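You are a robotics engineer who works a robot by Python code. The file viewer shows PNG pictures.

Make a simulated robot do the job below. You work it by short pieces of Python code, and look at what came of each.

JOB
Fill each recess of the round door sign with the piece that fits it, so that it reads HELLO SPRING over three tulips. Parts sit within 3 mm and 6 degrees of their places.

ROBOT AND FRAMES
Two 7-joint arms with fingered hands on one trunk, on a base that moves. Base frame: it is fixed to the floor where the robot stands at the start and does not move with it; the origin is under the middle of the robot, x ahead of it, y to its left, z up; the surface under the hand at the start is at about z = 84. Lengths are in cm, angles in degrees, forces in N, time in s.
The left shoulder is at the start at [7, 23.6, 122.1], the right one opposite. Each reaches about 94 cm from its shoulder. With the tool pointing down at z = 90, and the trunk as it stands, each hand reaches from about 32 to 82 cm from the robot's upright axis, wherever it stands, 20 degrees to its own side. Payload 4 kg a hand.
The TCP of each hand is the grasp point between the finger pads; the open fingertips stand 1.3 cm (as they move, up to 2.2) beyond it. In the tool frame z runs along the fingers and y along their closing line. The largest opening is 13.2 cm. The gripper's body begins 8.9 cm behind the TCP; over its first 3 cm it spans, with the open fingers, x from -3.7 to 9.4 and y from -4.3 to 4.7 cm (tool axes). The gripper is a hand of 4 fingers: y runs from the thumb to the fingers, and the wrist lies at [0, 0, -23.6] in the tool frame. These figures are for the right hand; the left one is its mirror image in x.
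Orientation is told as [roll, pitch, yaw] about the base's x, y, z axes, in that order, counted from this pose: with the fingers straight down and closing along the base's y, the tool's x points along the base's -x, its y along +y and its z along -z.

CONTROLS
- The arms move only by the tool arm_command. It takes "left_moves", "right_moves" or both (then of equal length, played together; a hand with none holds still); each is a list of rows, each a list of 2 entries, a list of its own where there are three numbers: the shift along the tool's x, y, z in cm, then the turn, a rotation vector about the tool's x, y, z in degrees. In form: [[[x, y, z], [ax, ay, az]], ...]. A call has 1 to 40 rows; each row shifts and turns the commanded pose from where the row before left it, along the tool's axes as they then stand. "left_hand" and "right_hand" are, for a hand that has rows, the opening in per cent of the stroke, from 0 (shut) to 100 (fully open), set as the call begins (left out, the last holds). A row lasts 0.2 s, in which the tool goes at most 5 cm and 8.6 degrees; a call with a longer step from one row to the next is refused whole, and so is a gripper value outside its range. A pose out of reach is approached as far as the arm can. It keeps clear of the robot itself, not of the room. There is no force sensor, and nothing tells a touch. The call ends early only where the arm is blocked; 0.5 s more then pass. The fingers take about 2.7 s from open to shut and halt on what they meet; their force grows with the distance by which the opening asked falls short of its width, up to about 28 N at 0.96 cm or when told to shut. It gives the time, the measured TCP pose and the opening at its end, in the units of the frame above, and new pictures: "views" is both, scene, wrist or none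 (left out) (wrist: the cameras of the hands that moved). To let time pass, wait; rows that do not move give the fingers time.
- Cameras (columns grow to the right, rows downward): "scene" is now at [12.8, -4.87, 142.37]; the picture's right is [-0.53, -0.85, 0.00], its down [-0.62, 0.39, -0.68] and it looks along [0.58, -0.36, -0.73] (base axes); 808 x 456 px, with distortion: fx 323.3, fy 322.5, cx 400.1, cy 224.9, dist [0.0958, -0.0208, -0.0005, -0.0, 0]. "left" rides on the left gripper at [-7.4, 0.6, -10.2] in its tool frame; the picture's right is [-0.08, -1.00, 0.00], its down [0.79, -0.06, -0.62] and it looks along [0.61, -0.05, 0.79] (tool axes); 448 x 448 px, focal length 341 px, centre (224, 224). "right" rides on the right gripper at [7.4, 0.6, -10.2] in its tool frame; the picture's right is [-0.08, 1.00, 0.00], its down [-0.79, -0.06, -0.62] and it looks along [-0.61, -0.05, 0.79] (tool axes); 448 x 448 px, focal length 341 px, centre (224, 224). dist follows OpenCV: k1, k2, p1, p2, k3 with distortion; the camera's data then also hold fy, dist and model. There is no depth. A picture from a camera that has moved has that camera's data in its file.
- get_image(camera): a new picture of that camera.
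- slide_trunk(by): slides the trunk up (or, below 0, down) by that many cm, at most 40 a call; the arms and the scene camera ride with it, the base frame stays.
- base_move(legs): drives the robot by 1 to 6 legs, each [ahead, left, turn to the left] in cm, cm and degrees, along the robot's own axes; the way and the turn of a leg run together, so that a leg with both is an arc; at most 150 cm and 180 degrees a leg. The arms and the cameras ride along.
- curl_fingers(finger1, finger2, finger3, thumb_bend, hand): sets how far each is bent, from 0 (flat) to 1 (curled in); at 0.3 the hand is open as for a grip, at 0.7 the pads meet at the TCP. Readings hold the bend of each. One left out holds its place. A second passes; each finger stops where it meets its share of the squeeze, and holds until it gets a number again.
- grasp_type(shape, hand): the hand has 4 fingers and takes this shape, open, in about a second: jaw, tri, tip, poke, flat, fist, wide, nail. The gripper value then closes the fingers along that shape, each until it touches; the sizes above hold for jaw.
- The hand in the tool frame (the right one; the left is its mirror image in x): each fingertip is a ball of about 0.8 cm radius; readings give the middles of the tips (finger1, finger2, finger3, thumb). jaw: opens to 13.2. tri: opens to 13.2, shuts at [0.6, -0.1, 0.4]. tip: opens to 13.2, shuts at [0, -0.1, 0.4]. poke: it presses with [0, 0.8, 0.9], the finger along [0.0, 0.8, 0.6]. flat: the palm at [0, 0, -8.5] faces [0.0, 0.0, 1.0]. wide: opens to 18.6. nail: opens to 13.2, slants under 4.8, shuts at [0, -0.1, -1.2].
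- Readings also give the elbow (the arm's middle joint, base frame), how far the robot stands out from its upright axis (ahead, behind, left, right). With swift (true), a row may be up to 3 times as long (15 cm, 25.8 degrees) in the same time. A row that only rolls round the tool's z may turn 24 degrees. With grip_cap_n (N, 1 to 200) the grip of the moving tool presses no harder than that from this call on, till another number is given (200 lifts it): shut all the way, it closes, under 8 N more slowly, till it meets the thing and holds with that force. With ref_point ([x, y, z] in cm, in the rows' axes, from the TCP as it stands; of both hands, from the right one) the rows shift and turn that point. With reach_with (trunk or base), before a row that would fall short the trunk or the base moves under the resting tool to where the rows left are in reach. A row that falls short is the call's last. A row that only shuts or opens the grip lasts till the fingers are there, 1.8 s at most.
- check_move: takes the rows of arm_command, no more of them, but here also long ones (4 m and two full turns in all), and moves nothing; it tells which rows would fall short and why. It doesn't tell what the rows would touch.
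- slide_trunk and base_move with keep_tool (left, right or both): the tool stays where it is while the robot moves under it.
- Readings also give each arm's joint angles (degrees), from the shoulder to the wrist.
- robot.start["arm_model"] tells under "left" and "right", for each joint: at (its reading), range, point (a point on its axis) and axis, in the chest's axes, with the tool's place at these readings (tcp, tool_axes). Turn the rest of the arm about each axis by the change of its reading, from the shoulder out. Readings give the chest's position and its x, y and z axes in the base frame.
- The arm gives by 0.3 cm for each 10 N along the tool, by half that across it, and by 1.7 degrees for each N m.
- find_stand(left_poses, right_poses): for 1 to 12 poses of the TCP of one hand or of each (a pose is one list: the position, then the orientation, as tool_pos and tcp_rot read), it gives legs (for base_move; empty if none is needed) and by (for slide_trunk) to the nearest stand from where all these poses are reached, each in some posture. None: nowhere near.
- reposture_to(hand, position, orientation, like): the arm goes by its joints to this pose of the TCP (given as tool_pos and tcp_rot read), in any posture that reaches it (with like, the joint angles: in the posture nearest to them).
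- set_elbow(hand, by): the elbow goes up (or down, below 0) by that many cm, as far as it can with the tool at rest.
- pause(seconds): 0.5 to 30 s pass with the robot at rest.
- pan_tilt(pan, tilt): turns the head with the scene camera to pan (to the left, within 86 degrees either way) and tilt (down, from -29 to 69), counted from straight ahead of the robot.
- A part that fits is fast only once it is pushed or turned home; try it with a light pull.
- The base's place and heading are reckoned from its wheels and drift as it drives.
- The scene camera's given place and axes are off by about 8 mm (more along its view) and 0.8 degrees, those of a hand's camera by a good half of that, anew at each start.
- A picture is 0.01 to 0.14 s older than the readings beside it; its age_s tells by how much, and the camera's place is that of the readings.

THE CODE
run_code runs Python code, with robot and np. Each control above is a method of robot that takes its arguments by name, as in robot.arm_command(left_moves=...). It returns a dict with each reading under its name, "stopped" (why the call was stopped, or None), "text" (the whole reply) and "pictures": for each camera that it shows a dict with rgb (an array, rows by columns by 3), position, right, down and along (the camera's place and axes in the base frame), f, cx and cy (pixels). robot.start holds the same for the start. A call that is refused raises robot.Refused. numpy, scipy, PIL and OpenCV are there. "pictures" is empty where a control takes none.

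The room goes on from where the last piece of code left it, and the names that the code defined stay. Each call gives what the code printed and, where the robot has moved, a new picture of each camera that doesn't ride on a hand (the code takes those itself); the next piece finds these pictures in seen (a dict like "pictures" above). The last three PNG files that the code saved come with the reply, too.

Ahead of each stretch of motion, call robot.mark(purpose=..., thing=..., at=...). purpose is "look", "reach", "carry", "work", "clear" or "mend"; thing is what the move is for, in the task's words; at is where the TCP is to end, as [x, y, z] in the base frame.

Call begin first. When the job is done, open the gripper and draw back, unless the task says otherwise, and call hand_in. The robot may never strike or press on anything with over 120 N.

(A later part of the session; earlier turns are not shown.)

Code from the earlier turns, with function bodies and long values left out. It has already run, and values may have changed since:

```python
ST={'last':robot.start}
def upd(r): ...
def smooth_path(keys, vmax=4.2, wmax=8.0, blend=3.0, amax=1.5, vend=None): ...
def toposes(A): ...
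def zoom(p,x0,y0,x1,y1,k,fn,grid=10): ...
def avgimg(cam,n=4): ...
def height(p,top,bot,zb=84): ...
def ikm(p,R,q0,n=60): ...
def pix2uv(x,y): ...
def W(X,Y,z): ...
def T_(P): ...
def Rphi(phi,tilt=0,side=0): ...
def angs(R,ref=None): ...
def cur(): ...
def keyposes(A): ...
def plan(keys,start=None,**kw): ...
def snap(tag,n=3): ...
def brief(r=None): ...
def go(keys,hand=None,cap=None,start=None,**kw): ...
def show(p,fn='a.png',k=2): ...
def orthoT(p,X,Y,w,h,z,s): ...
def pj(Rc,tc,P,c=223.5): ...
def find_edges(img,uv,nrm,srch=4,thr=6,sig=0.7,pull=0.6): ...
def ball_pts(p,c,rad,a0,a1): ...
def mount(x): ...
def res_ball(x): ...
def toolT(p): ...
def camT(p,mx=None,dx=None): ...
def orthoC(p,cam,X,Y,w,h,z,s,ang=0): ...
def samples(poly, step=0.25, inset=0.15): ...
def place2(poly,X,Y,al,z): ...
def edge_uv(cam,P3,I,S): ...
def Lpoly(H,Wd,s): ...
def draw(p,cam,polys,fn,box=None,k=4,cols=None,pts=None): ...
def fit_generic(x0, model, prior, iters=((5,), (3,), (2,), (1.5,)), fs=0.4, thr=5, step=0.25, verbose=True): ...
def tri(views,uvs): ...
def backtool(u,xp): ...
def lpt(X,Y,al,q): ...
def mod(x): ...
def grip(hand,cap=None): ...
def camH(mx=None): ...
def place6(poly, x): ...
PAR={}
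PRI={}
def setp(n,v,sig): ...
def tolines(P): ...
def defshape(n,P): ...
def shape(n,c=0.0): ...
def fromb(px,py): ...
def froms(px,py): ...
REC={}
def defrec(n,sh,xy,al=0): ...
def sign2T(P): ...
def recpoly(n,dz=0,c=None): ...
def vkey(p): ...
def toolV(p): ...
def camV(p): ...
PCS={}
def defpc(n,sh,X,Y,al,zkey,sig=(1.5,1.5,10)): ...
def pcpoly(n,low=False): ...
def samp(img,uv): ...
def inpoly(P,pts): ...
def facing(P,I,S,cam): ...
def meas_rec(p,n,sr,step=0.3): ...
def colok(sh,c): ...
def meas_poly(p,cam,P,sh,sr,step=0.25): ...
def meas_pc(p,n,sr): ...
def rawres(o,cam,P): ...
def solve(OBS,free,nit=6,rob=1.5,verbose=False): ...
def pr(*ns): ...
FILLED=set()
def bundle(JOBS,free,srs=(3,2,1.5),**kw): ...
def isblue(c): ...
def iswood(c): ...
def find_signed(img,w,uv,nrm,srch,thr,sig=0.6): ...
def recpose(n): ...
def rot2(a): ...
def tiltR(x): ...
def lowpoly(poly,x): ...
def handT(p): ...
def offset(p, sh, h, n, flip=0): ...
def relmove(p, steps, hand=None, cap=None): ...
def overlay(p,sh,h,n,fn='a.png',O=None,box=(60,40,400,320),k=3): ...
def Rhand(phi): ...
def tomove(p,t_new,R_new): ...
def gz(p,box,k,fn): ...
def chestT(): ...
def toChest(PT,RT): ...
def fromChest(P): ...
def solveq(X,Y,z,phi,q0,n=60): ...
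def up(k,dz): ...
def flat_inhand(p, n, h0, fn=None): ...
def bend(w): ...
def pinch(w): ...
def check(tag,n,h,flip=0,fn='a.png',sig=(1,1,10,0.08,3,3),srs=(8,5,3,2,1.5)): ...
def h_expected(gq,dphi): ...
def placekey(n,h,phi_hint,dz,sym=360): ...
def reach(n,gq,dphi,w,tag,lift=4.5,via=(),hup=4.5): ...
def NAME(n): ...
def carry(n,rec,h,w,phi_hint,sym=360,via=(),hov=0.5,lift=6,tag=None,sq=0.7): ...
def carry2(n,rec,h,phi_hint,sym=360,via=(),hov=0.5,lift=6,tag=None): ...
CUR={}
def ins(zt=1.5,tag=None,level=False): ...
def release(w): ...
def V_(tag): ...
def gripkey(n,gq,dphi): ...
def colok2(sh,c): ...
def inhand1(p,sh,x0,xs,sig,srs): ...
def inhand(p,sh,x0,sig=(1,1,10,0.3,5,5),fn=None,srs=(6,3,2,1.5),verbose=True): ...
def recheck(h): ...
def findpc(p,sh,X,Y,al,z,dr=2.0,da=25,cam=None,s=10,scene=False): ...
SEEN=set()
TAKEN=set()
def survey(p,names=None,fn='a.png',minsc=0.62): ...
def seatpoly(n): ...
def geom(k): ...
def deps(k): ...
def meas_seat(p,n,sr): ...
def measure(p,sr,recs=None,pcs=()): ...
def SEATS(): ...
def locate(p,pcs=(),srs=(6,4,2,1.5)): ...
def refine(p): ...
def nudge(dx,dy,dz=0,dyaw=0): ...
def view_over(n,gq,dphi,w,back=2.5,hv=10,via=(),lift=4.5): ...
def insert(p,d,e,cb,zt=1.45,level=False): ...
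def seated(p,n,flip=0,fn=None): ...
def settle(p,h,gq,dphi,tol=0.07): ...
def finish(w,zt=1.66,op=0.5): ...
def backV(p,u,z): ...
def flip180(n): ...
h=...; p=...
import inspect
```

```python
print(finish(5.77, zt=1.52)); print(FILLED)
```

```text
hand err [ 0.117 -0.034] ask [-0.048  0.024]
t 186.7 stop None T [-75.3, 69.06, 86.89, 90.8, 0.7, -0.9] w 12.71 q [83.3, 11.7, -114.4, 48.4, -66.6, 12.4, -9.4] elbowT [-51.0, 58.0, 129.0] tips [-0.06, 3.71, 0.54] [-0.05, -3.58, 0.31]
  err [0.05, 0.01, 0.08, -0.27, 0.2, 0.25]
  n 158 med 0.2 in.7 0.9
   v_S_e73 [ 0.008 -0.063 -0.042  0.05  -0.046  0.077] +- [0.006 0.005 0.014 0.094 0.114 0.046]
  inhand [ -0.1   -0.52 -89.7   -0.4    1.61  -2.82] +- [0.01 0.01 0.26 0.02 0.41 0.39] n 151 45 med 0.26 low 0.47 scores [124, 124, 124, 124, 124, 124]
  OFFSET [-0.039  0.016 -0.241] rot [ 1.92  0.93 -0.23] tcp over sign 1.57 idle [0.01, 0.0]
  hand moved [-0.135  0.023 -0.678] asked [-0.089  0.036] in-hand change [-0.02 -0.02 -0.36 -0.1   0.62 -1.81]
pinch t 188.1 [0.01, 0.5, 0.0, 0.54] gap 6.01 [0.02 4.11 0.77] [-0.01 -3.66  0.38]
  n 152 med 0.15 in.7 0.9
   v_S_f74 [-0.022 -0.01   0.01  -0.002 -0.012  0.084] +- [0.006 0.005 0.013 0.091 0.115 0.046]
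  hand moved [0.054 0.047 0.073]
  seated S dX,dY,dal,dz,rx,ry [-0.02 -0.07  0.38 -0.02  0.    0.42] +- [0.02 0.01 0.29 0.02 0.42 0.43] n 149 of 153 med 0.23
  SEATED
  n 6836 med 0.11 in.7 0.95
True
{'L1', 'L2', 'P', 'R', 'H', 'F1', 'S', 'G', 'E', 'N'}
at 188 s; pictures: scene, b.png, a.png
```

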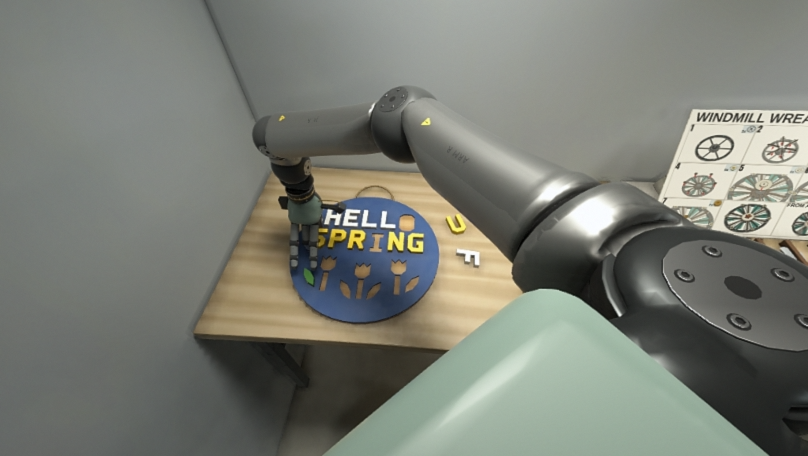

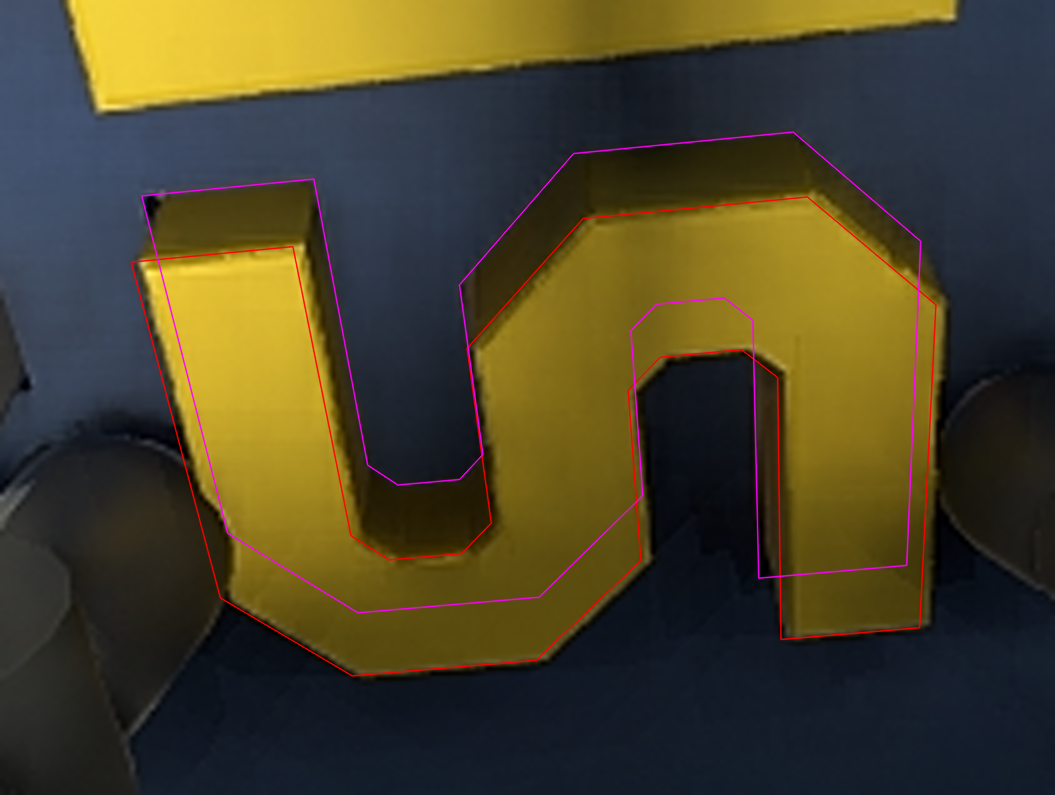

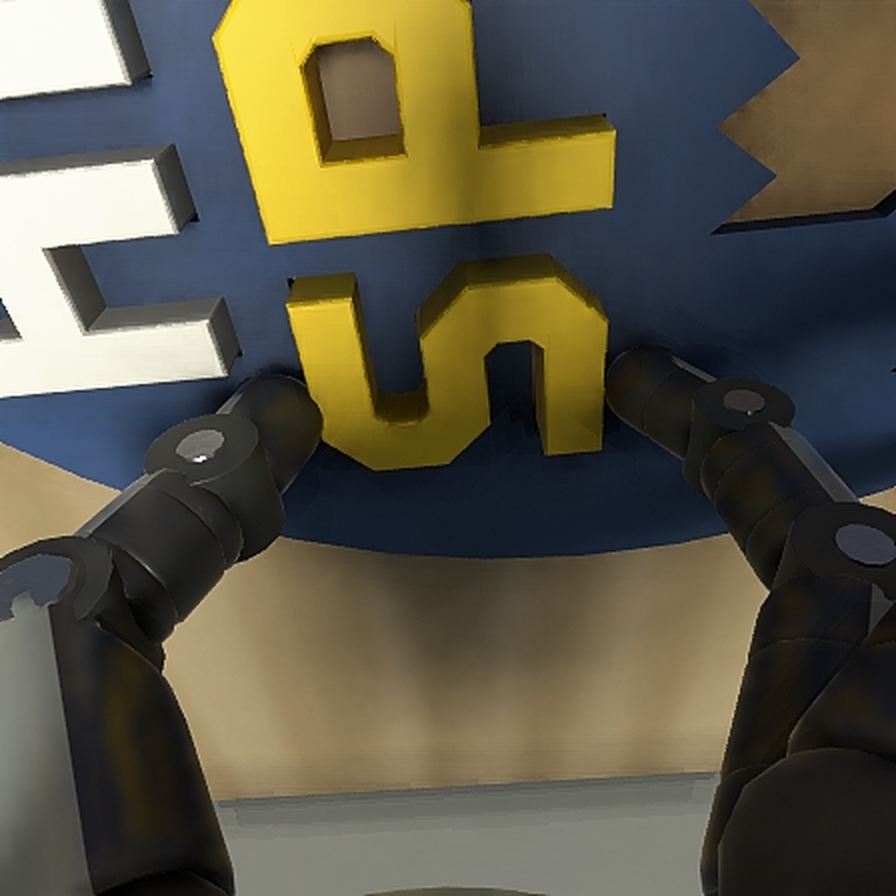

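```python
import dis
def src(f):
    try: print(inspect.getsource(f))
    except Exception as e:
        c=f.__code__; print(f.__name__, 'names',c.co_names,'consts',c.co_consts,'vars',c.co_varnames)
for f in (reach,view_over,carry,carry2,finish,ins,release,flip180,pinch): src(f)
print(SEEN, TAKEN)
```

```text
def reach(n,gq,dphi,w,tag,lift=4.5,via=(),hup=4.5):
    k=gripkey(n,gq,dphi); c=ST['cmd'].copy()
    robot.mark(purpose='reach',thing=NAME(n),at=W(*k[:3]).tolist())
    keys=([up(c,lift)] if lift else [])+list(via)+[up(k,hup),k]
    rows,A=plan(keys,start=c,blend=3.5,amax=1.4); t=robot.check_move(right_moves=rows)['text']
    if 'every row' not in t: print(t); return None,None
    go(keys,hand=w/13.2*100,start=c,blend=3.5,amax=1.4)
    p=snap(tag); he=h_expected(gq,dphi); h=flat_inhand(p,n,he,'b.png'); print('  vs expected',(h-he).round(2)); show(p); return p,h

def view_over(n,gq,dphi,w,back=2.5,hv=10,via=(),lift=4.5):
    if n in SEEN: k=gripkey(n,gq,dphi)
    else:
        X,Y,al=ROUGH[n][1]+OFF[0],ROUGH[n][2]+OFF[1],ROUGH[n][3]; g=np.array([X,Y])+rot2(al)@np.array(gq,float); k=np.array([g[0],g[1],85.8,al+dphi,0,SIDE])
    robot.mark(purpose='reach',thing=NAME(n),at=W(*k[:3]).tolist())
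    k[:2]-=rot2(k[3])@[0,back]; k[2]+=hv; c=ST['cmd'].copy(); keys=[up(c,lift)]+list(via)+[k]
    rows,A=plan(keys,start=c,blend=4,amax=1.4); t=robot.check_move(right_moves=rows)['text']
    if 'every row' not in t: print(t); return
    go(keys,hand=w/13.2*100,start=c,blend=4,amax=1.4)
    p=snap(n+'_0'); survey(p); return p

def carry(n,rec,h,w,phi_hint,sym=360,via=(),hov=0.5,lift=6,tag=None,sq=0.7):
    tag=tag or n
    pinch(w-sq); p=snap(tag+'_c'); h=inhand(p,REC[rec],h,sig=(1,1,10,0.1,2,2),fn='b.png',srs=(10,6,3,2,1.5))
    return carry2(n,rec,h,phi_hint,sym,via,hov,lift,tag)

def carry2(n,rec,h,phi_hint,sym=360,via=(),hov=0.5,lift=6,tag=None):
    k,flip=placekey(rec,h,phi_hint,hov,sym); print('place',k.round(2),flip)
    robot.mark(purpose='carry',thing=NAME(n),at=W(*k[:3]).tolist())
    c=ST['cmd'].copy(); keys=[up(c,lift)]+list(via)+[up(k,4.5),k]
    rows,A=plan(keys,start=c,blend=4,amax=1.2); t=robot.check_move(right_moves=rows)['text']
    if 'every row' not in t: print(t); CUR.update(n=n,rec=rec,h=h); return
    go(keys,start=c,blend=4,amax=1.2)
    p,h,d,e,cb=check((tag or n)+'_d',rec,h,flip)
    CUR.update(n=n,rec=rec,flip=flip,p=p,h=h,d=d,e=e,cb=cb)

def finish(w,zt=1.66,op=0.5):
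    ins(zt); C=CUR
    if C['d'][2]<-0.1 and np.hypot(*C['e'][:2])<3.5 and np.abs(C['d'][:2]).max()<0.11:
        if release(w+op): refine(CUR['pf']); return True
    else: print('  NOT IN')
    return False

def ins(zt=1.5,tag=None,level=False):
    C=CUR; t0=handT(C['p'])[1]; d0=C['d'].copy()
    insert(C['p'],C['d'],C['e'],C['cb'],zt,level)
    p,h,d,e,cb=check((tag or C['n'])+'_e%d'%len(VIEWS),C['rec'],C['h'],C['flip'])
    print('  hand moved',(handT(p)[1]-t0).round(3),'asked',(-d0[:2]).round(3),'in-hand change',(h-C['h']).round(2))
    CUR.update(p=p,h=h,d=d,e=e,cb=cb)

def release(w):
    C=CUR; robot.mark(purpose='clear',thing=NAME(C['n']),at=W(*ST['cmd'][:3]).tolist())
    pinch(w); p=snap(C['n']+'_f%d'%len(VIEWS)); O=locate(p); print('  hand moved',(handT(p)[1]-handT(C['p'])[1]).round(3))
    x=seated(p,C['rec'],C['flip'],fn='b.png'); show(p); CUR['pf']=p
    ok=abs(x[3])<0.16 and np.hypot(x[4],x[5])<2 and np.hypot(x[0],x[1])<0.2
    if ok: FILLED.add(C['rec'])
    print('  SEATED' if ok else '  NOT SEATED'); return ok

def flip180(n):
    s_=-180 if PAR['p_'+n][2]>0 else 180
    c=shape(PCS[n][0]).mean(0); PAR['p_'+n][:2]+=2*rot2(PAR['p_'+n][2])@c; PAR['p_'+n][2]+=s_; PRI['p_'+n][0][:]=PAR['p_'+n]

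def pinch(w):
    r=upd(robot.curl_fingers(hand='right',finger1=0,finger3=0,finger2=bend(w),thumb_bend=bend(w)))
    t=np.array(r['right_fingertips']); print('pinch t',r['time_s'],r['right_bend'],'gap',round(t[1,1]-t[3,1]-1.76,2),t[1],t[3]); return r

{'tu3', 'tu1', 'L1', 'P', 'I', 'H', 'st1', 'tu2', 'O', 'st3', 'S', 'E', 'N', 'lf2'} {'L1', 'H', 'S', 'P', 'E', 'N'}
at 188 s; pictures: none, as the robot has not moved
```

```python
p,h=reach('O',(0,0),0,3.96+1.3,'O_b')
```

```text
t 193.5 stop None T [-17.09, 85.86, 85.82, -19.1, -0.2, -2.0] w 5.22 q [75.9, 76.2, -110.0, 56.1, -57.7, 16.4, 45.1] elbowT [-14.0, 60.0, 130.0] tips [0.01, 3.52, 0.62] [-0.01, -3.66, 0.38]
  err [0.18, -0.14, 0.05, -0.12, -0.2, -0.0] 20 rows
  inhand [-0.04  0.05 -0.23 -0.51  0.18 -1.87] +- [0.01 0.02 0.28 0.03 0.3  0.4 ] n 100 4 med 0.16 low 0.15 scores [73, 73, 73, 73, 73, 73]
  vs expected [-0.07  0.05 -0.23 -0.05  0.18  0.13]
at 193 s; pictures: scene, b.png, a.png
```

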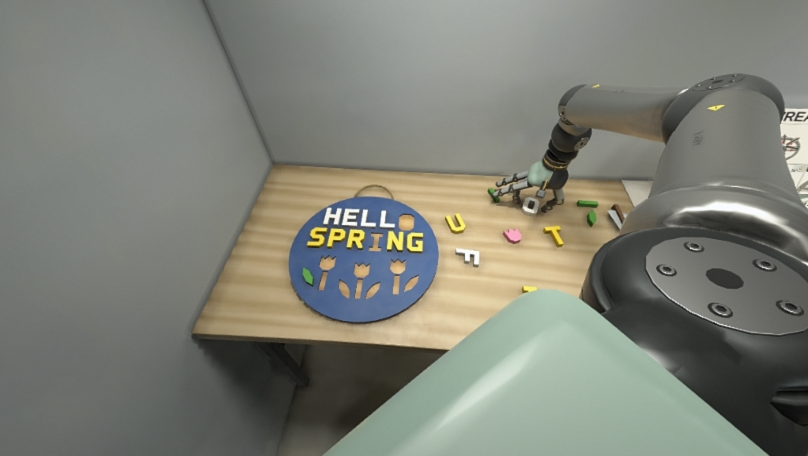

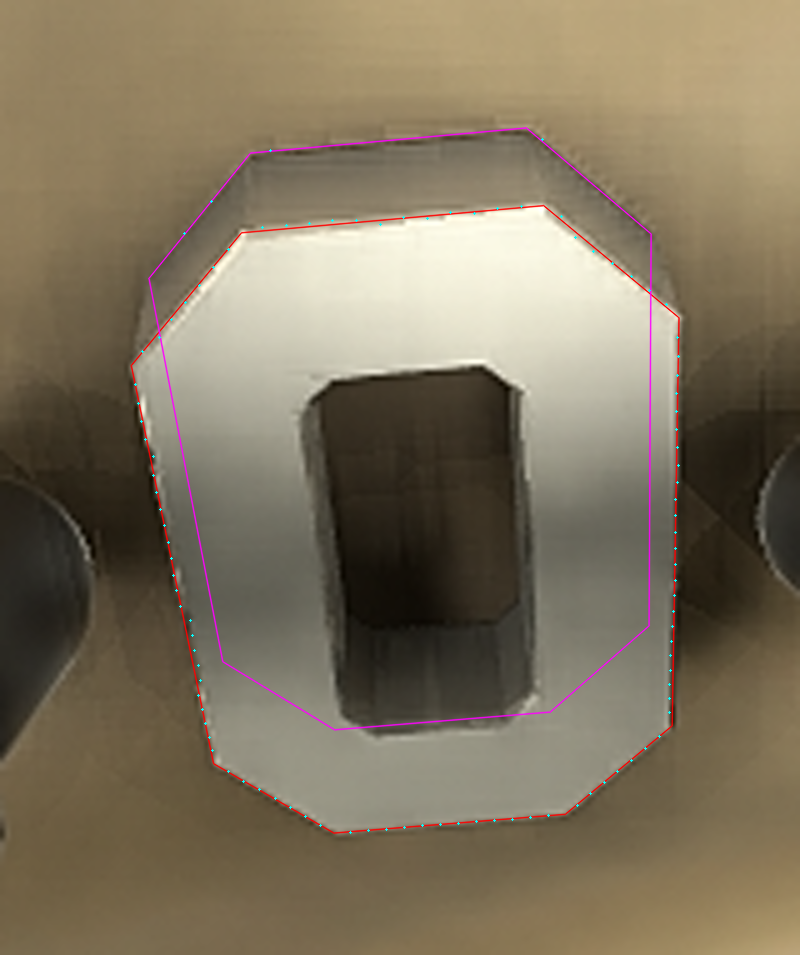

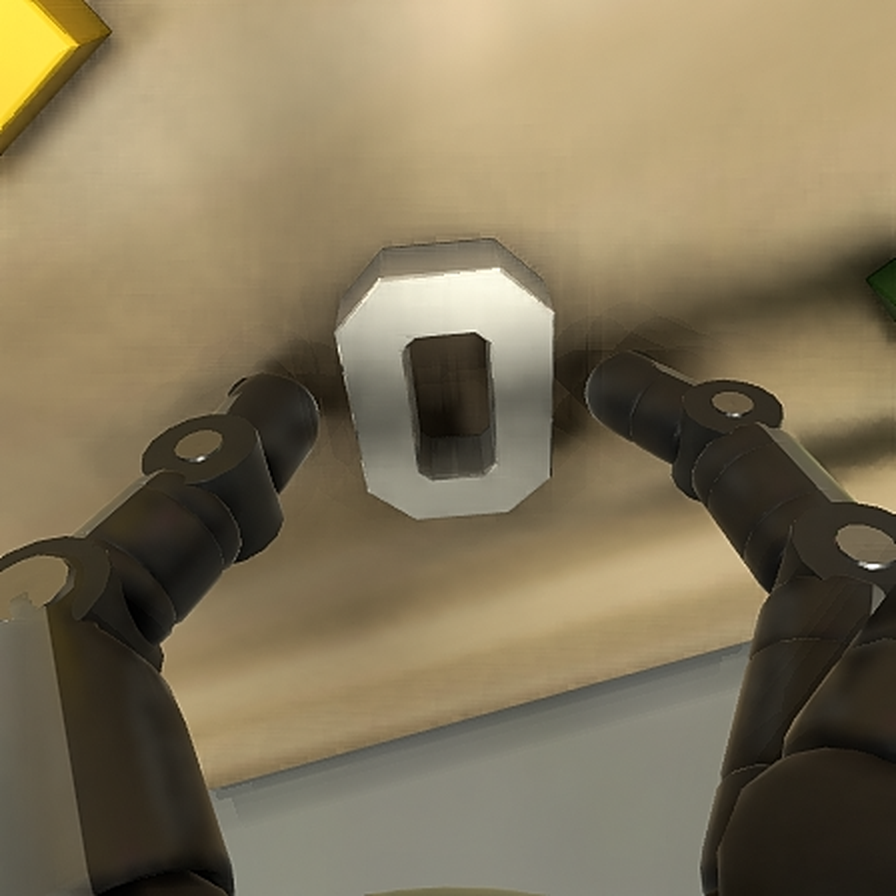

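```python
TAKEN.add('O'); carry('O','O',h,3.96,1,sym=180)
```

```text
pinch t 194.7 [0.0, 0.59, 0.0, 0.6] gap 3.46 [0.1  2.58 0.49] [-0.03 -2.64  0.46]
  inhand [-0.09  0.06 -0.16 -0.47  0.24 -2.16] +- [0.01 0.02 0.26 0.03 0.38 0.61] n 89 7 med 0.19 low 0.18 scores [70, 70, 70, 70, 70, 70]
place [-51.9   76.67  87.75   1.57   0.24  -2.16] 0.0
t 198.7 stop None T [-51.68, 76.56, 87.85, 1.6, 0.1, -2.3] w 11.8 q [80.2, 53.2, -102.4, 79.7, -67.0, -1.2, 66.0] elbowT [-27.0, 64.0, 130.0] tips [0.1, 2.58, 0.49] [-0.03, -2.64, 0.46]
  err [0.22, -0.1, 0.1, 0.03, -0.14, -0.14] 15 rows
  n 166 med 0.25 in.7 0.87
   v_O_d [-0.073  0.047  0.016 -0.027  0.027  0.064] +- [0.007 0.006 0.016 0.109 0.103 0.044]
  inhand [-0.1   0.07  0.05 -0.45 -0.28 -2.22] +- [0.01 0.01 0.27 0.03 0.37 0.6 ] n 87 26 med 0.22 low -0.12 scores [93, 93, 93, 93, 93, 93]
  OFFSET [ 0.066 -0.003  0.627] rot [-0.45  0.06  0.26] tcp over sign 2.49 idle [0.0, 0.0]
at 199 s; pictures: scene, b.png, a.png
```

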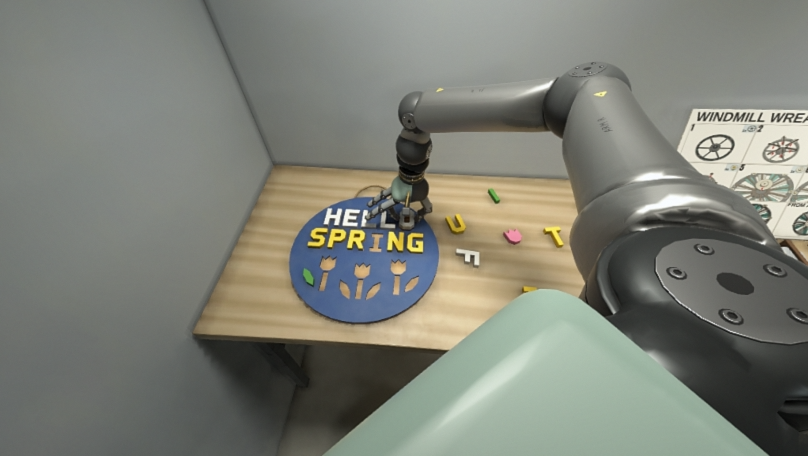

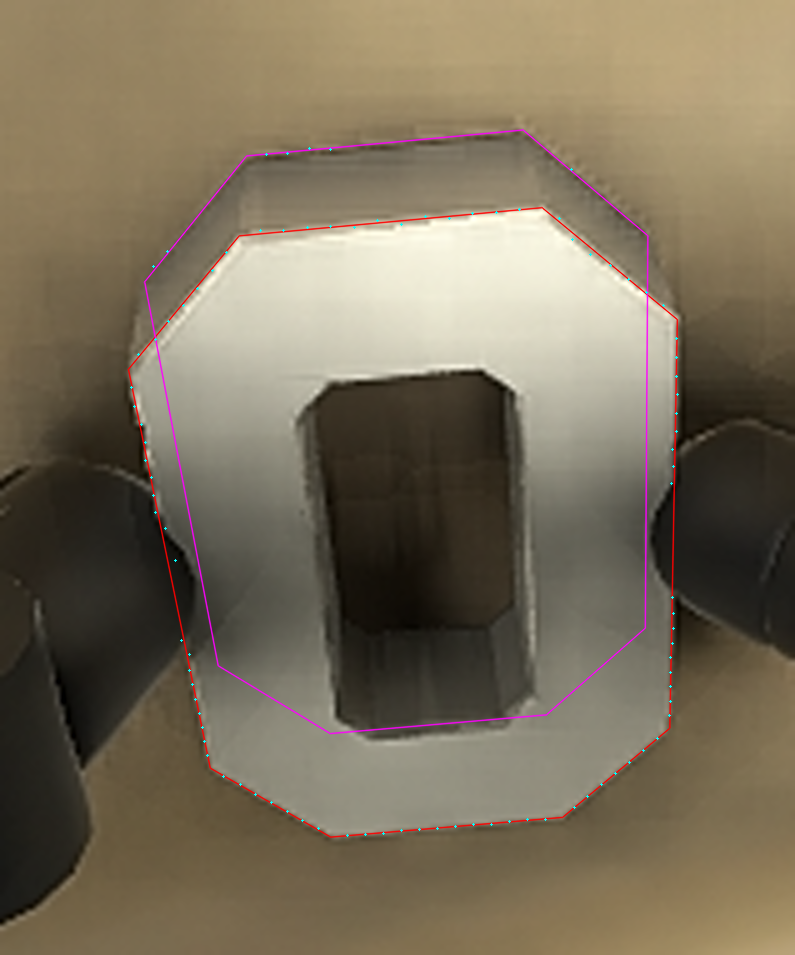

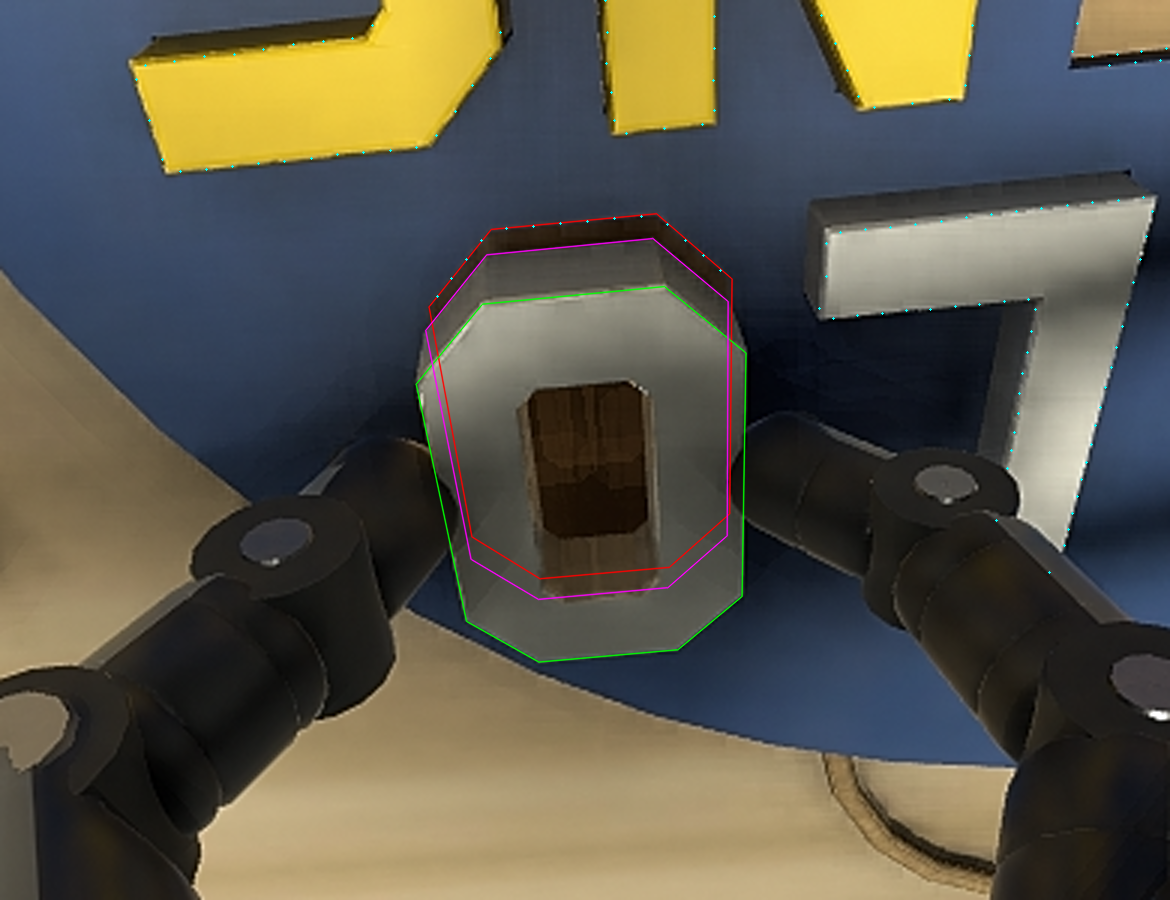

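```python
print(finish(3.96, zt=1.62))
```

```text
hand err [ 0.078 -0.011] ask [-0.039 -0.001]
t 199.8 stop None T [-51.72, 76.46, 86.94, 1.1, 0.2, -2.2] w 11.8 q [79.3, 52.7, -102.4, 78.8, -66.2, -1.4, 66.1] elbowT [-27.0, 64.0, 129.0] tips [0.1, 2.58, 0.49] [-0.03, -2.64, 0.46]
  err [0.21, -0.2, 0.06, -0.21, -0.04, -0.04]
  n 148 med 0.24 in.7 0.78
   v_O_e78 [-0.051  0.068  0.049  0.008  0.047  0.036] +- [0.007 0.006 0.016 0.109 0.102 0.046]
  inhand [-0.11  0.06  0.23 -0.43 -0.4  -2.35] +- [0.01 0.02 0.27 0.03 0.39 0.61] n 88 26 med 0.21 low 0.01 scores [81, 81, 81, 81, 81, 81]
  OFFSET [ 0.041 -0.024 -0.161] rot [-0.56 -0.06 -0.04] tcp over sign 1.69 idle [0.0, 0.0]
  hand moved [-0.027 -0.008 -0.804] asked [-0.066  0.003] in-hand change [-0.   -0.01  0.18  0.02 -0.12 -0.14]
pinch t 201.1 [0.0, 0.56, 0.0, 0.56] gap 4.66 [0.03 3.05 0.55] [ 0.08 -3.37  0.36]
  n 146 med 0.27 in.7 0.84
   v_O_f79 [-0.051  0.068  0.048  0.001  0.022  0.034] +- [0.006 0.006 0.016 0.111 0.102 0.047]
  hand moved [-0.015 -0.029  0.018]
  seated O dX,dY,dal,dz,rx,ry [ 0.08 -0.01  0.04  0.04  0.31  0.35] +- [0.01 0.02 0.26 0.03 0.36 0.64] n 100 of 100 med 0.12
  SEATED
  n 7027 med 0.11 in.7 0.95
True
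at 201 s; pictures: scene, b.png, a.png
```

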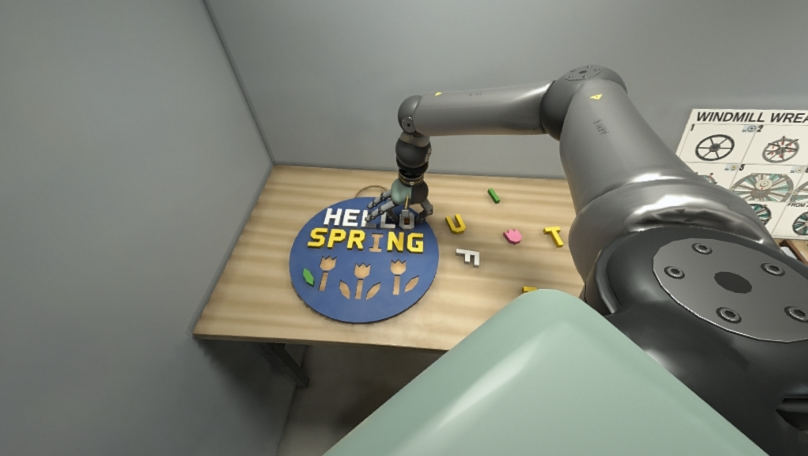

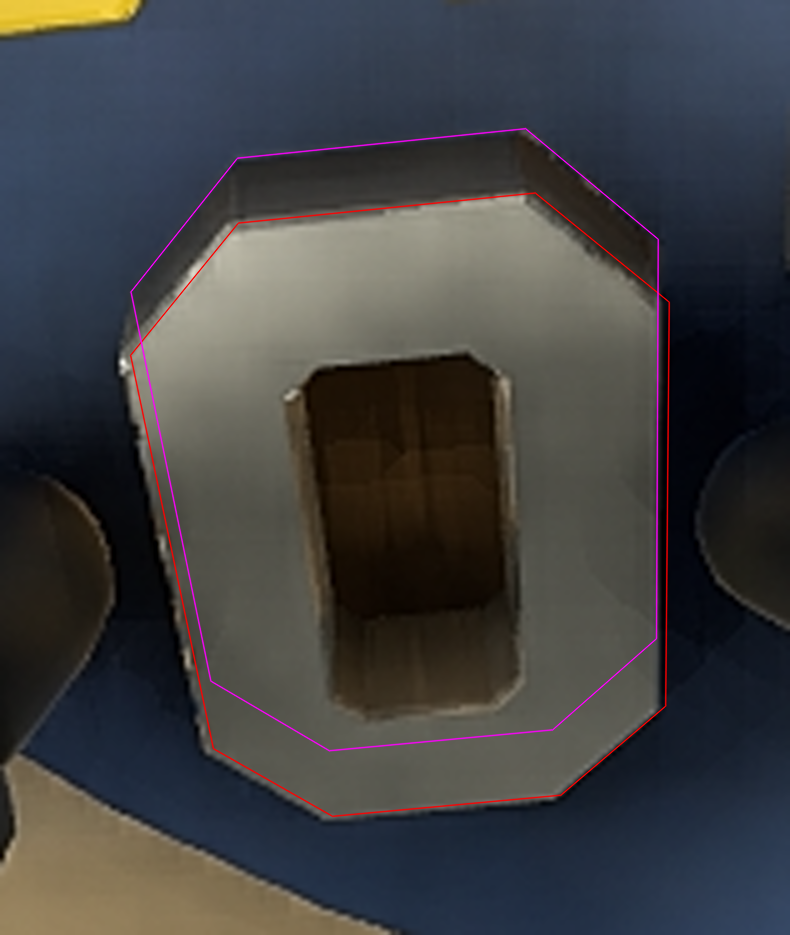

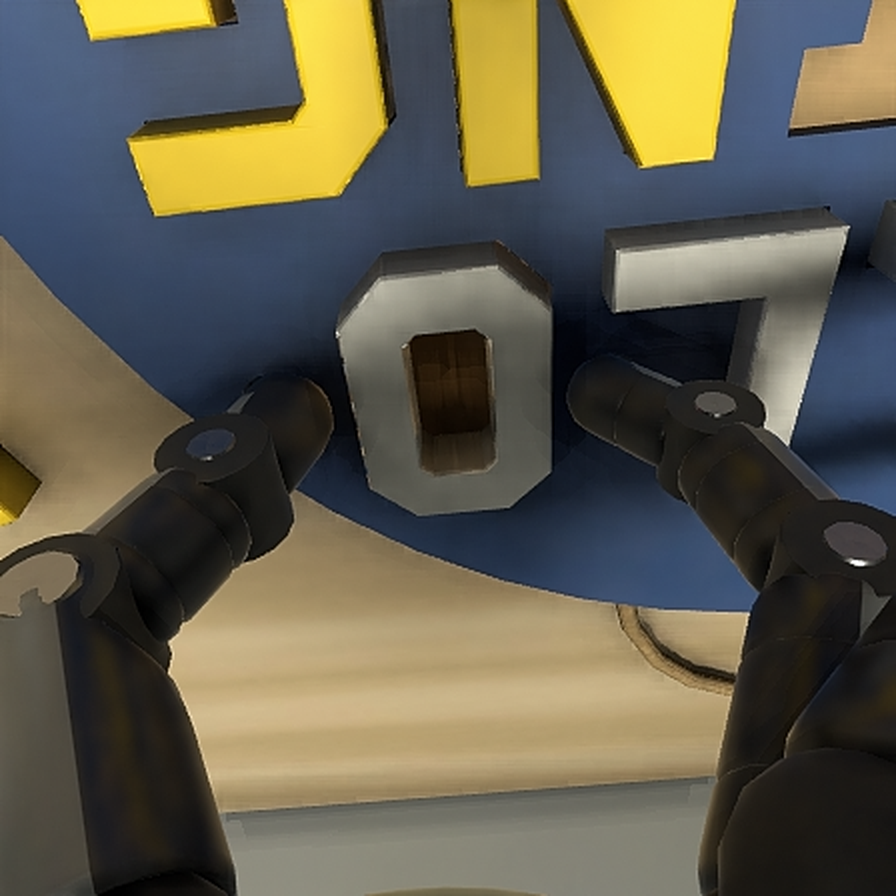

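```python
def segd(P,q):
    A=P; B=np.roll(P,-1,0); t=np.clip(((q-A)*(B-A)).sum(1)/((B-A)**2).sum(1),0,1); return np.linalg.norm(A+t[:,None]*(B-A)-q,axis=1).min()
def clear(rec,gq,w,others,op=0.7):
    P,al=recpose(rec); out={}
    for s in (-1,1):
        for extra in (0,1.0):
            q=P[:2]+rot2(al)@(np.array(gq)+[s*(w/2+0.88+op/2+extra),0])
            d={o:segd(np.array(recpoly(o))[:,:2],q)-0.88 for o in others if o!=rec}
            o=min(d,key=d.get); out[(s,extra)]=(o,round(d[o],2))
    return out
ALL=list(REC)
print(shape('leaf').round(2).tolist()); print(shape('tulip').round(2).tolist()); print(shape('stem').round(2).tolist()); print(shape('I').round(2).tolist())
for rec,gq,w in [('T1',(0,.2),3.57),('T2',(0,.2),3.57),('T3',(0,.2),3.57),('M1',(0,0),1.17),('M1',(0,.7),1.17),('M1',(0,1.1),1.17),('M2',(0,0),1.17),('M2',(0,1.1),1.17),('M3',(0,0),1.17),('M3',(0,1.1),1.17),('F2',(0,.12),1.67),('F2',(0,.6),1.67),('F3',(0,.12),1.67),('F3',(0,.6),1.67),('F4',(0,.12),1.67),('F4',(0,.6),1.67),('I',(0,0),1.17)]:
    print(rec,gq,clear(rec,gq,w,ALL))
from PIL import Image, ImageDraw
im=Image.new('RGB',(1000,1000),'white'); d=ImageDraw.Draw(im)
for n in REC:
    P=np.array(recpoly(n))[:,:2]-PAR['sign'][:2]; d.polygon([(500+25*x,500-25*y) for x,y in P],outline='black',fill='gray' if n in FILLED else None); d.text((500+25*P[:,0].mean(),500-25*P[:,1].mean()),n,fill='red')
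im.save('a.png')
```

```text
[[-0.01, -2.66], [0.83, -0.97], [0.83, 1.23], [-0.01, 2.9], [-0.85, 1.22], [-0.83, -0.97]]
[[-0.78, -2.01], [0.79, -2.01], [1.78, -1.03], [1.78, 1.94], [0.9, 0.95], [-0.0, 2.14], [-0.91, 0.94], [-1.78, 1.93], [-1.79, -1.03]]
[[-0.59, -2.47], [0.58, -2.47], [0.58, 2.49], [-0.59, 2.49]]
[[-1.49, -2.88], [1.49, -2.88], [1.49, -1.72], [0.58, -1.72], [0.58, 1.72], [1.48, 1.72], [1.48, 2.88], [-1.48, 2.88], [-1.48, 1.71], [-0.58, 1.71], [-0.58, -1.72], [-1.49, -1.72]]
T1 (0, 0.2) {(-1, 0): ('F1', np.float64(2.25)), (-1, 1.0): ('F1', np.float64(1.77)), (1, 0): ('M1', np.float64(2.68)), (1, 1.0): ('T2', np.float64(2.04))}
T2 (0, 0.2) {(-1, 0): ('M2', np.float64(2.7)), (-1, 1.0): ('T1', np.float64(2.07)), (1, 0): ('M2', np.float64(2.7)), (1, 1.0): ('T3', np.float64(2.06))}
T3 (0, 0.2) {(-1, 0): ('M3', np.float64(2.69)), (-1, 1.0): ('T2', np.float64(2.04)), (1, 0): ('F4', np.float64(2.26)), (1, 1.0): ('F4', np.float64(1.79))}
M1 (0, 0) {(-1, 0): ('F1', np.float64(-0.49)), (-1, 1.0): ('F1', np.float64(-0.33)), (1, 0): ('F2', np.float64(1.19)), (1, 1.0): ('F2', np.float64(0.2))}
M1 (0, 0.7) {(-1, 0): ('F1', np.float64(-0.21)), (-1, 1.0): ('F1', np.float64(-0.73)), (1, 0): ('F2', np.float64(1.15)), (1, 1.0): ('F2', np.float64(0.15))}
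M1 (0, 1.1) {(-1, 0): ('F1', np.float64(0.02)), (-1, 1.0): ('F1', np.float64(-0.8)), (1, 0): ('F2', np.float64(1.2)), (1, 1.0): ('F2', np.float64(0.26))}
M2 (0, 0) {(-1, 0): ('F2', np.float64(-0.3)), (-1, 1.0): ('F2', np.float64(-0.62)), (1, 0): ('F3', np.float64(-0.3)), (1, 1.0): ('F3', np.float64(-0.61))}
M2 (0, 1.1) {(-1, 0): ('F2', np.float64(0.29)), (-1, 1.0): ('F2', np.float64(-0.56)), (1, 0): ('F3', np.float64(0.28)), (1, 1.0): ('F3', np.float64(-0.57))}
M3 (0, 0) {(-1, 0): ('F3', np.float64(1.2)), (-1, 1.0): ('F3', np.float64(0.21)), (1, 0): ('F4', np.float64(-0.51)), (1, 1.0): ('F4', np.float64(-0.32))}
M3 (0, 1.1) {(-1, 0): ('F3', np.float64(1.22)), (-1, 1.0): ('F3', np.float64(0.27)), (1, 0): ('F4', np.float64(0.01)), (1, 1.0): ('F4', np.float64(-0.81))}
F2 (0, 0.12) {(-1, 0): ('M1', np.float64(2.15)), (-1, 1.0): ('M1', np.float64(1.48)), (1, 0): ('M2', np.float64(0.09)), (1, 1.0): ('M2', np.float64(-0.75))}
F2 (0, 0.6) {(-1, 0): ('M1', np.float64(1.87)), (-1, 1.0): ('M1', np.float64(1.1)), (1, 0): ('M2', np.float64(0.35)), (1, 1.0): ('M2', np.float64(-0.5))}
F3 (0, 0.12) {(-1, 0): ('M2', np.float64(0.11)), (-1, 1.0): ('M2', np.float64(-0.74)), (1, 0): ('M3', np.float64(2.14)), (1, 1.0): ('M3', np.float64(1.47))}
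F3 (0, 0.6) {(-1, 0): ('M2', np.float64(0.37)), (-1, 1.0): ('M2', np.float64(-0.48)), (1, 0): ('M3', np.float64(1.85)), (1, 1.0): ('M3', np.float64(1.09))}
F4 (0, 0.12) {(-1, 0): ('M3', np.float64(0.37)), (-1, 1.0): ('M3', np.float64(-0.45)), (1, 0): ('M3', np.float64(3.75)), (1, 1.0): ('M3', np.float64(4.57))}
F4 (0, 0.6) {(-1, 0): ('M3', np.float64(0.64)), (-1, 1.0): ('T3', np.float64(-0.27)), (1, 0): ('M3', np.float64(4.02)), (1, 1.0): ('M3', np.float64(4.84))}
I (0, 0) {(-1, 0): ('R', np.float64(0.35)), (-1, 1.0): ('R', np.float64(-0.62)), (1, 0): ('N', np.float64(0.35)), (1, 1.0): ('N', np.float64(-0.65))}
at 201 s; pictures: a.png
```

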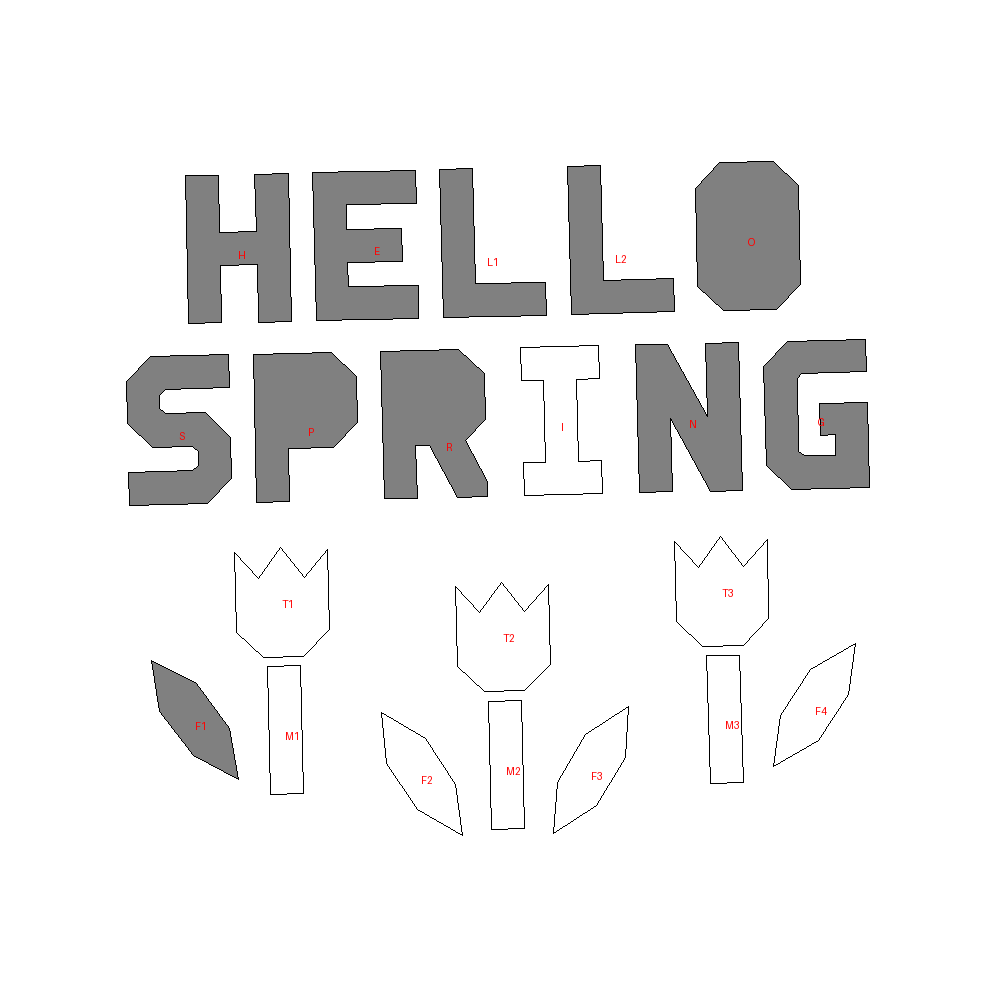

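```python
C0=np.array([7.4,0.6,-10.2]); R_=np.array([-0.08,1,0]); D_=np.array([-0.79,-0.06,-0.62]); A_=np.array([-0.61,-0.05,0.79])
def hit(u,v,x):
    d=A_+R_*(u-224)/341+D_*(v-224)/341; return C0+d*(x-C0[0])/d[0]
for x in (0.8,1.0):
    print(hit(208/2,443/2,x).round(2),hit(714/2,404/2,x).round(2),hit(856/2,545/2,x).round(2))
print(hit(285/2,418/2,0).round(2),hit(612/2,398/2,0).round(2))
print(ST['last']['right_fingertips'])
```

```text
[ 0.8 -4.  -1.1] [ 0.8   4.45 -0.92] [ 0.8   5.22 -4.19]
[ 1.   -3.86 -1.37] [ 1.    4.33 -1.2 ] [ 1.    5.08 -4.37]
[ 0.   -3.21  0.67] [0.   3.12 0.62]
[[2.35, 10.4, -1.3], [0.03, 3.05, 0.55], [-2.31, 10.32, -1.34], [0.08, -3.37, 0.36]]
at 201 s; pictures: none, as the robot has not moved
```

```python
p,h=reach('tu1',(0,0.2),0,3.57+1.3,'tu1_b')
```

```text
t 204.6 stop None T [-23.41, 74.94, 85.84, 25.8, 0.1, -2.1] w 4.96 q [77.0, 87.9, -108.2, 90.2, -58.1, 1.4, 17.4] elbowT [-9.0, 56.0, 132.0] tips [-0.06, 3.18, 0.52] [-0.02, -3.35, 0.43]
  err [0.03, -0.16, 0.07, -0.26, 0.1, -0.1] 12 rows
  inhand [ 0.12 -0.1   0.28 -0.53  0.27 -2.19] +- [0.01 0.02 0.3  0.03 0.41 0.44] n 87 15 med 0.2 low 0.14 scores [76, 77, 76, 76, 76, 76]
  vs expected [ 0.09  0.1   0.28 -0.07  0.27 -0.19]
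at 205 s; pictures: scene, b.png, a.png
```

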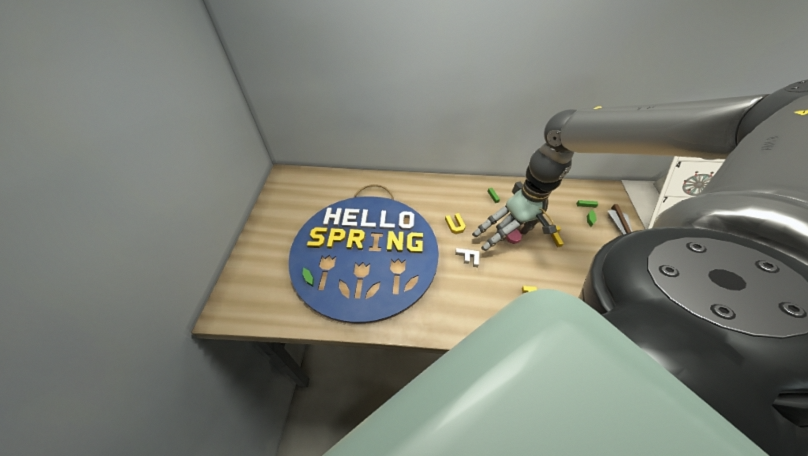

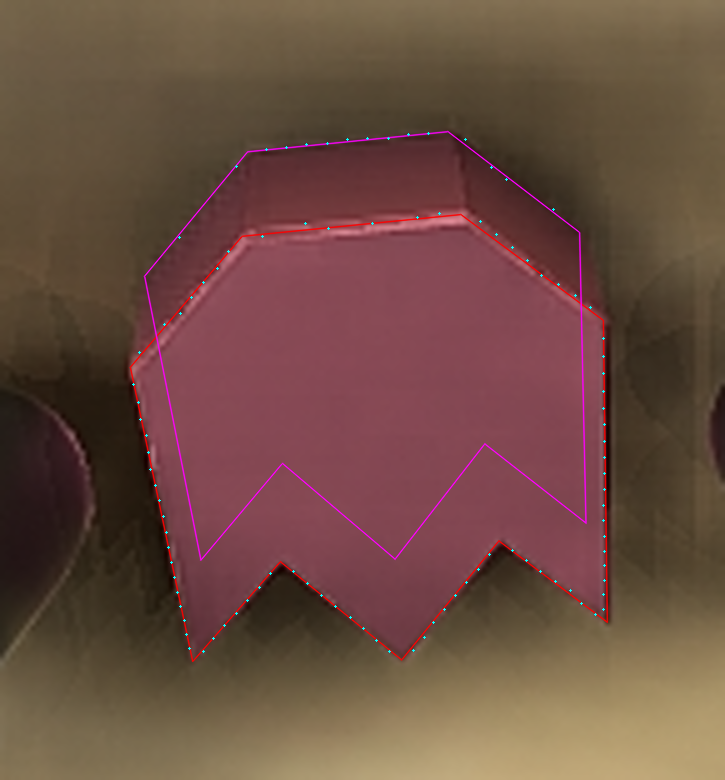

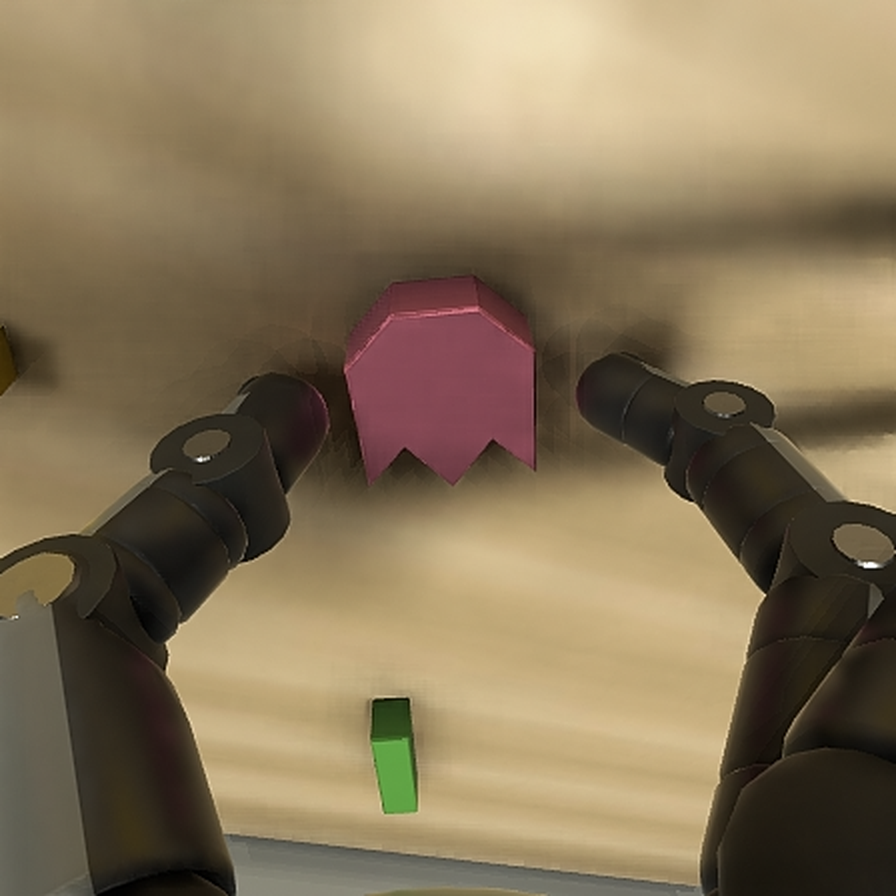

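```python
TAKEN.add('tu1'); carry('tu1','T1',h,3.57,1)
```

```text
pinch t 205.8 [0.0, 0.6, 0.0, 0.61] gap 3.12 [0.04 2.4  0.54] [-0.08 -2.48  0.43]
  inhand [-0.08 -0.12  0.28 -0.52  1.24 -3.58] +- [0.01 0.02 0.36 0.04 0.68 0.82] n 79 15 med 0.17 low 0.16 scores [67, 66, 35, 67, 66, 67]
place [-70.54  62.11  87.79   1.16   1.24  -3.58] 0.0
t 210.6 stop None T [-70.36, 62.0, 87.96, 1.4, 1.0, -3.5] w 11.64 q [79.9, 29.3, -101.5, 82.4, -68.9, -5.8, 92.2] elbowT [-42.0, 63.0, 128.0] tips [0.04, 2.4, 0.54] [-0.08, -2.48, 0.43]
  err [0.18, -0.11, 0.17, 0.24, -0.24, 0.08] 18 rows
  n 505 med 0.2 in.7 0.88
   v_tu1_d [-0.082  0.044 -0.057  0.044 -0.206  0.067] +- [0.006 0.006 0.01  0.042 0.062 0.025]
  inhand [-0.11 -0.11 -0.12 -0.51  1.21 -4.4 ] +- [0.01 0.02 0.39 0.03 0.7  0.85] n 73 24 med 0.2 low -0.02 scores [82, 82, 82, 82, 82, 82]
  OFFSET [ 0.078 -0.108  0.481] rot [ 0.22 -1.06 -0.1 ] tcp over sign 2.4 idle [0.0, 0.0]
at 211 s; pictures: scene, b.png, a.png
```

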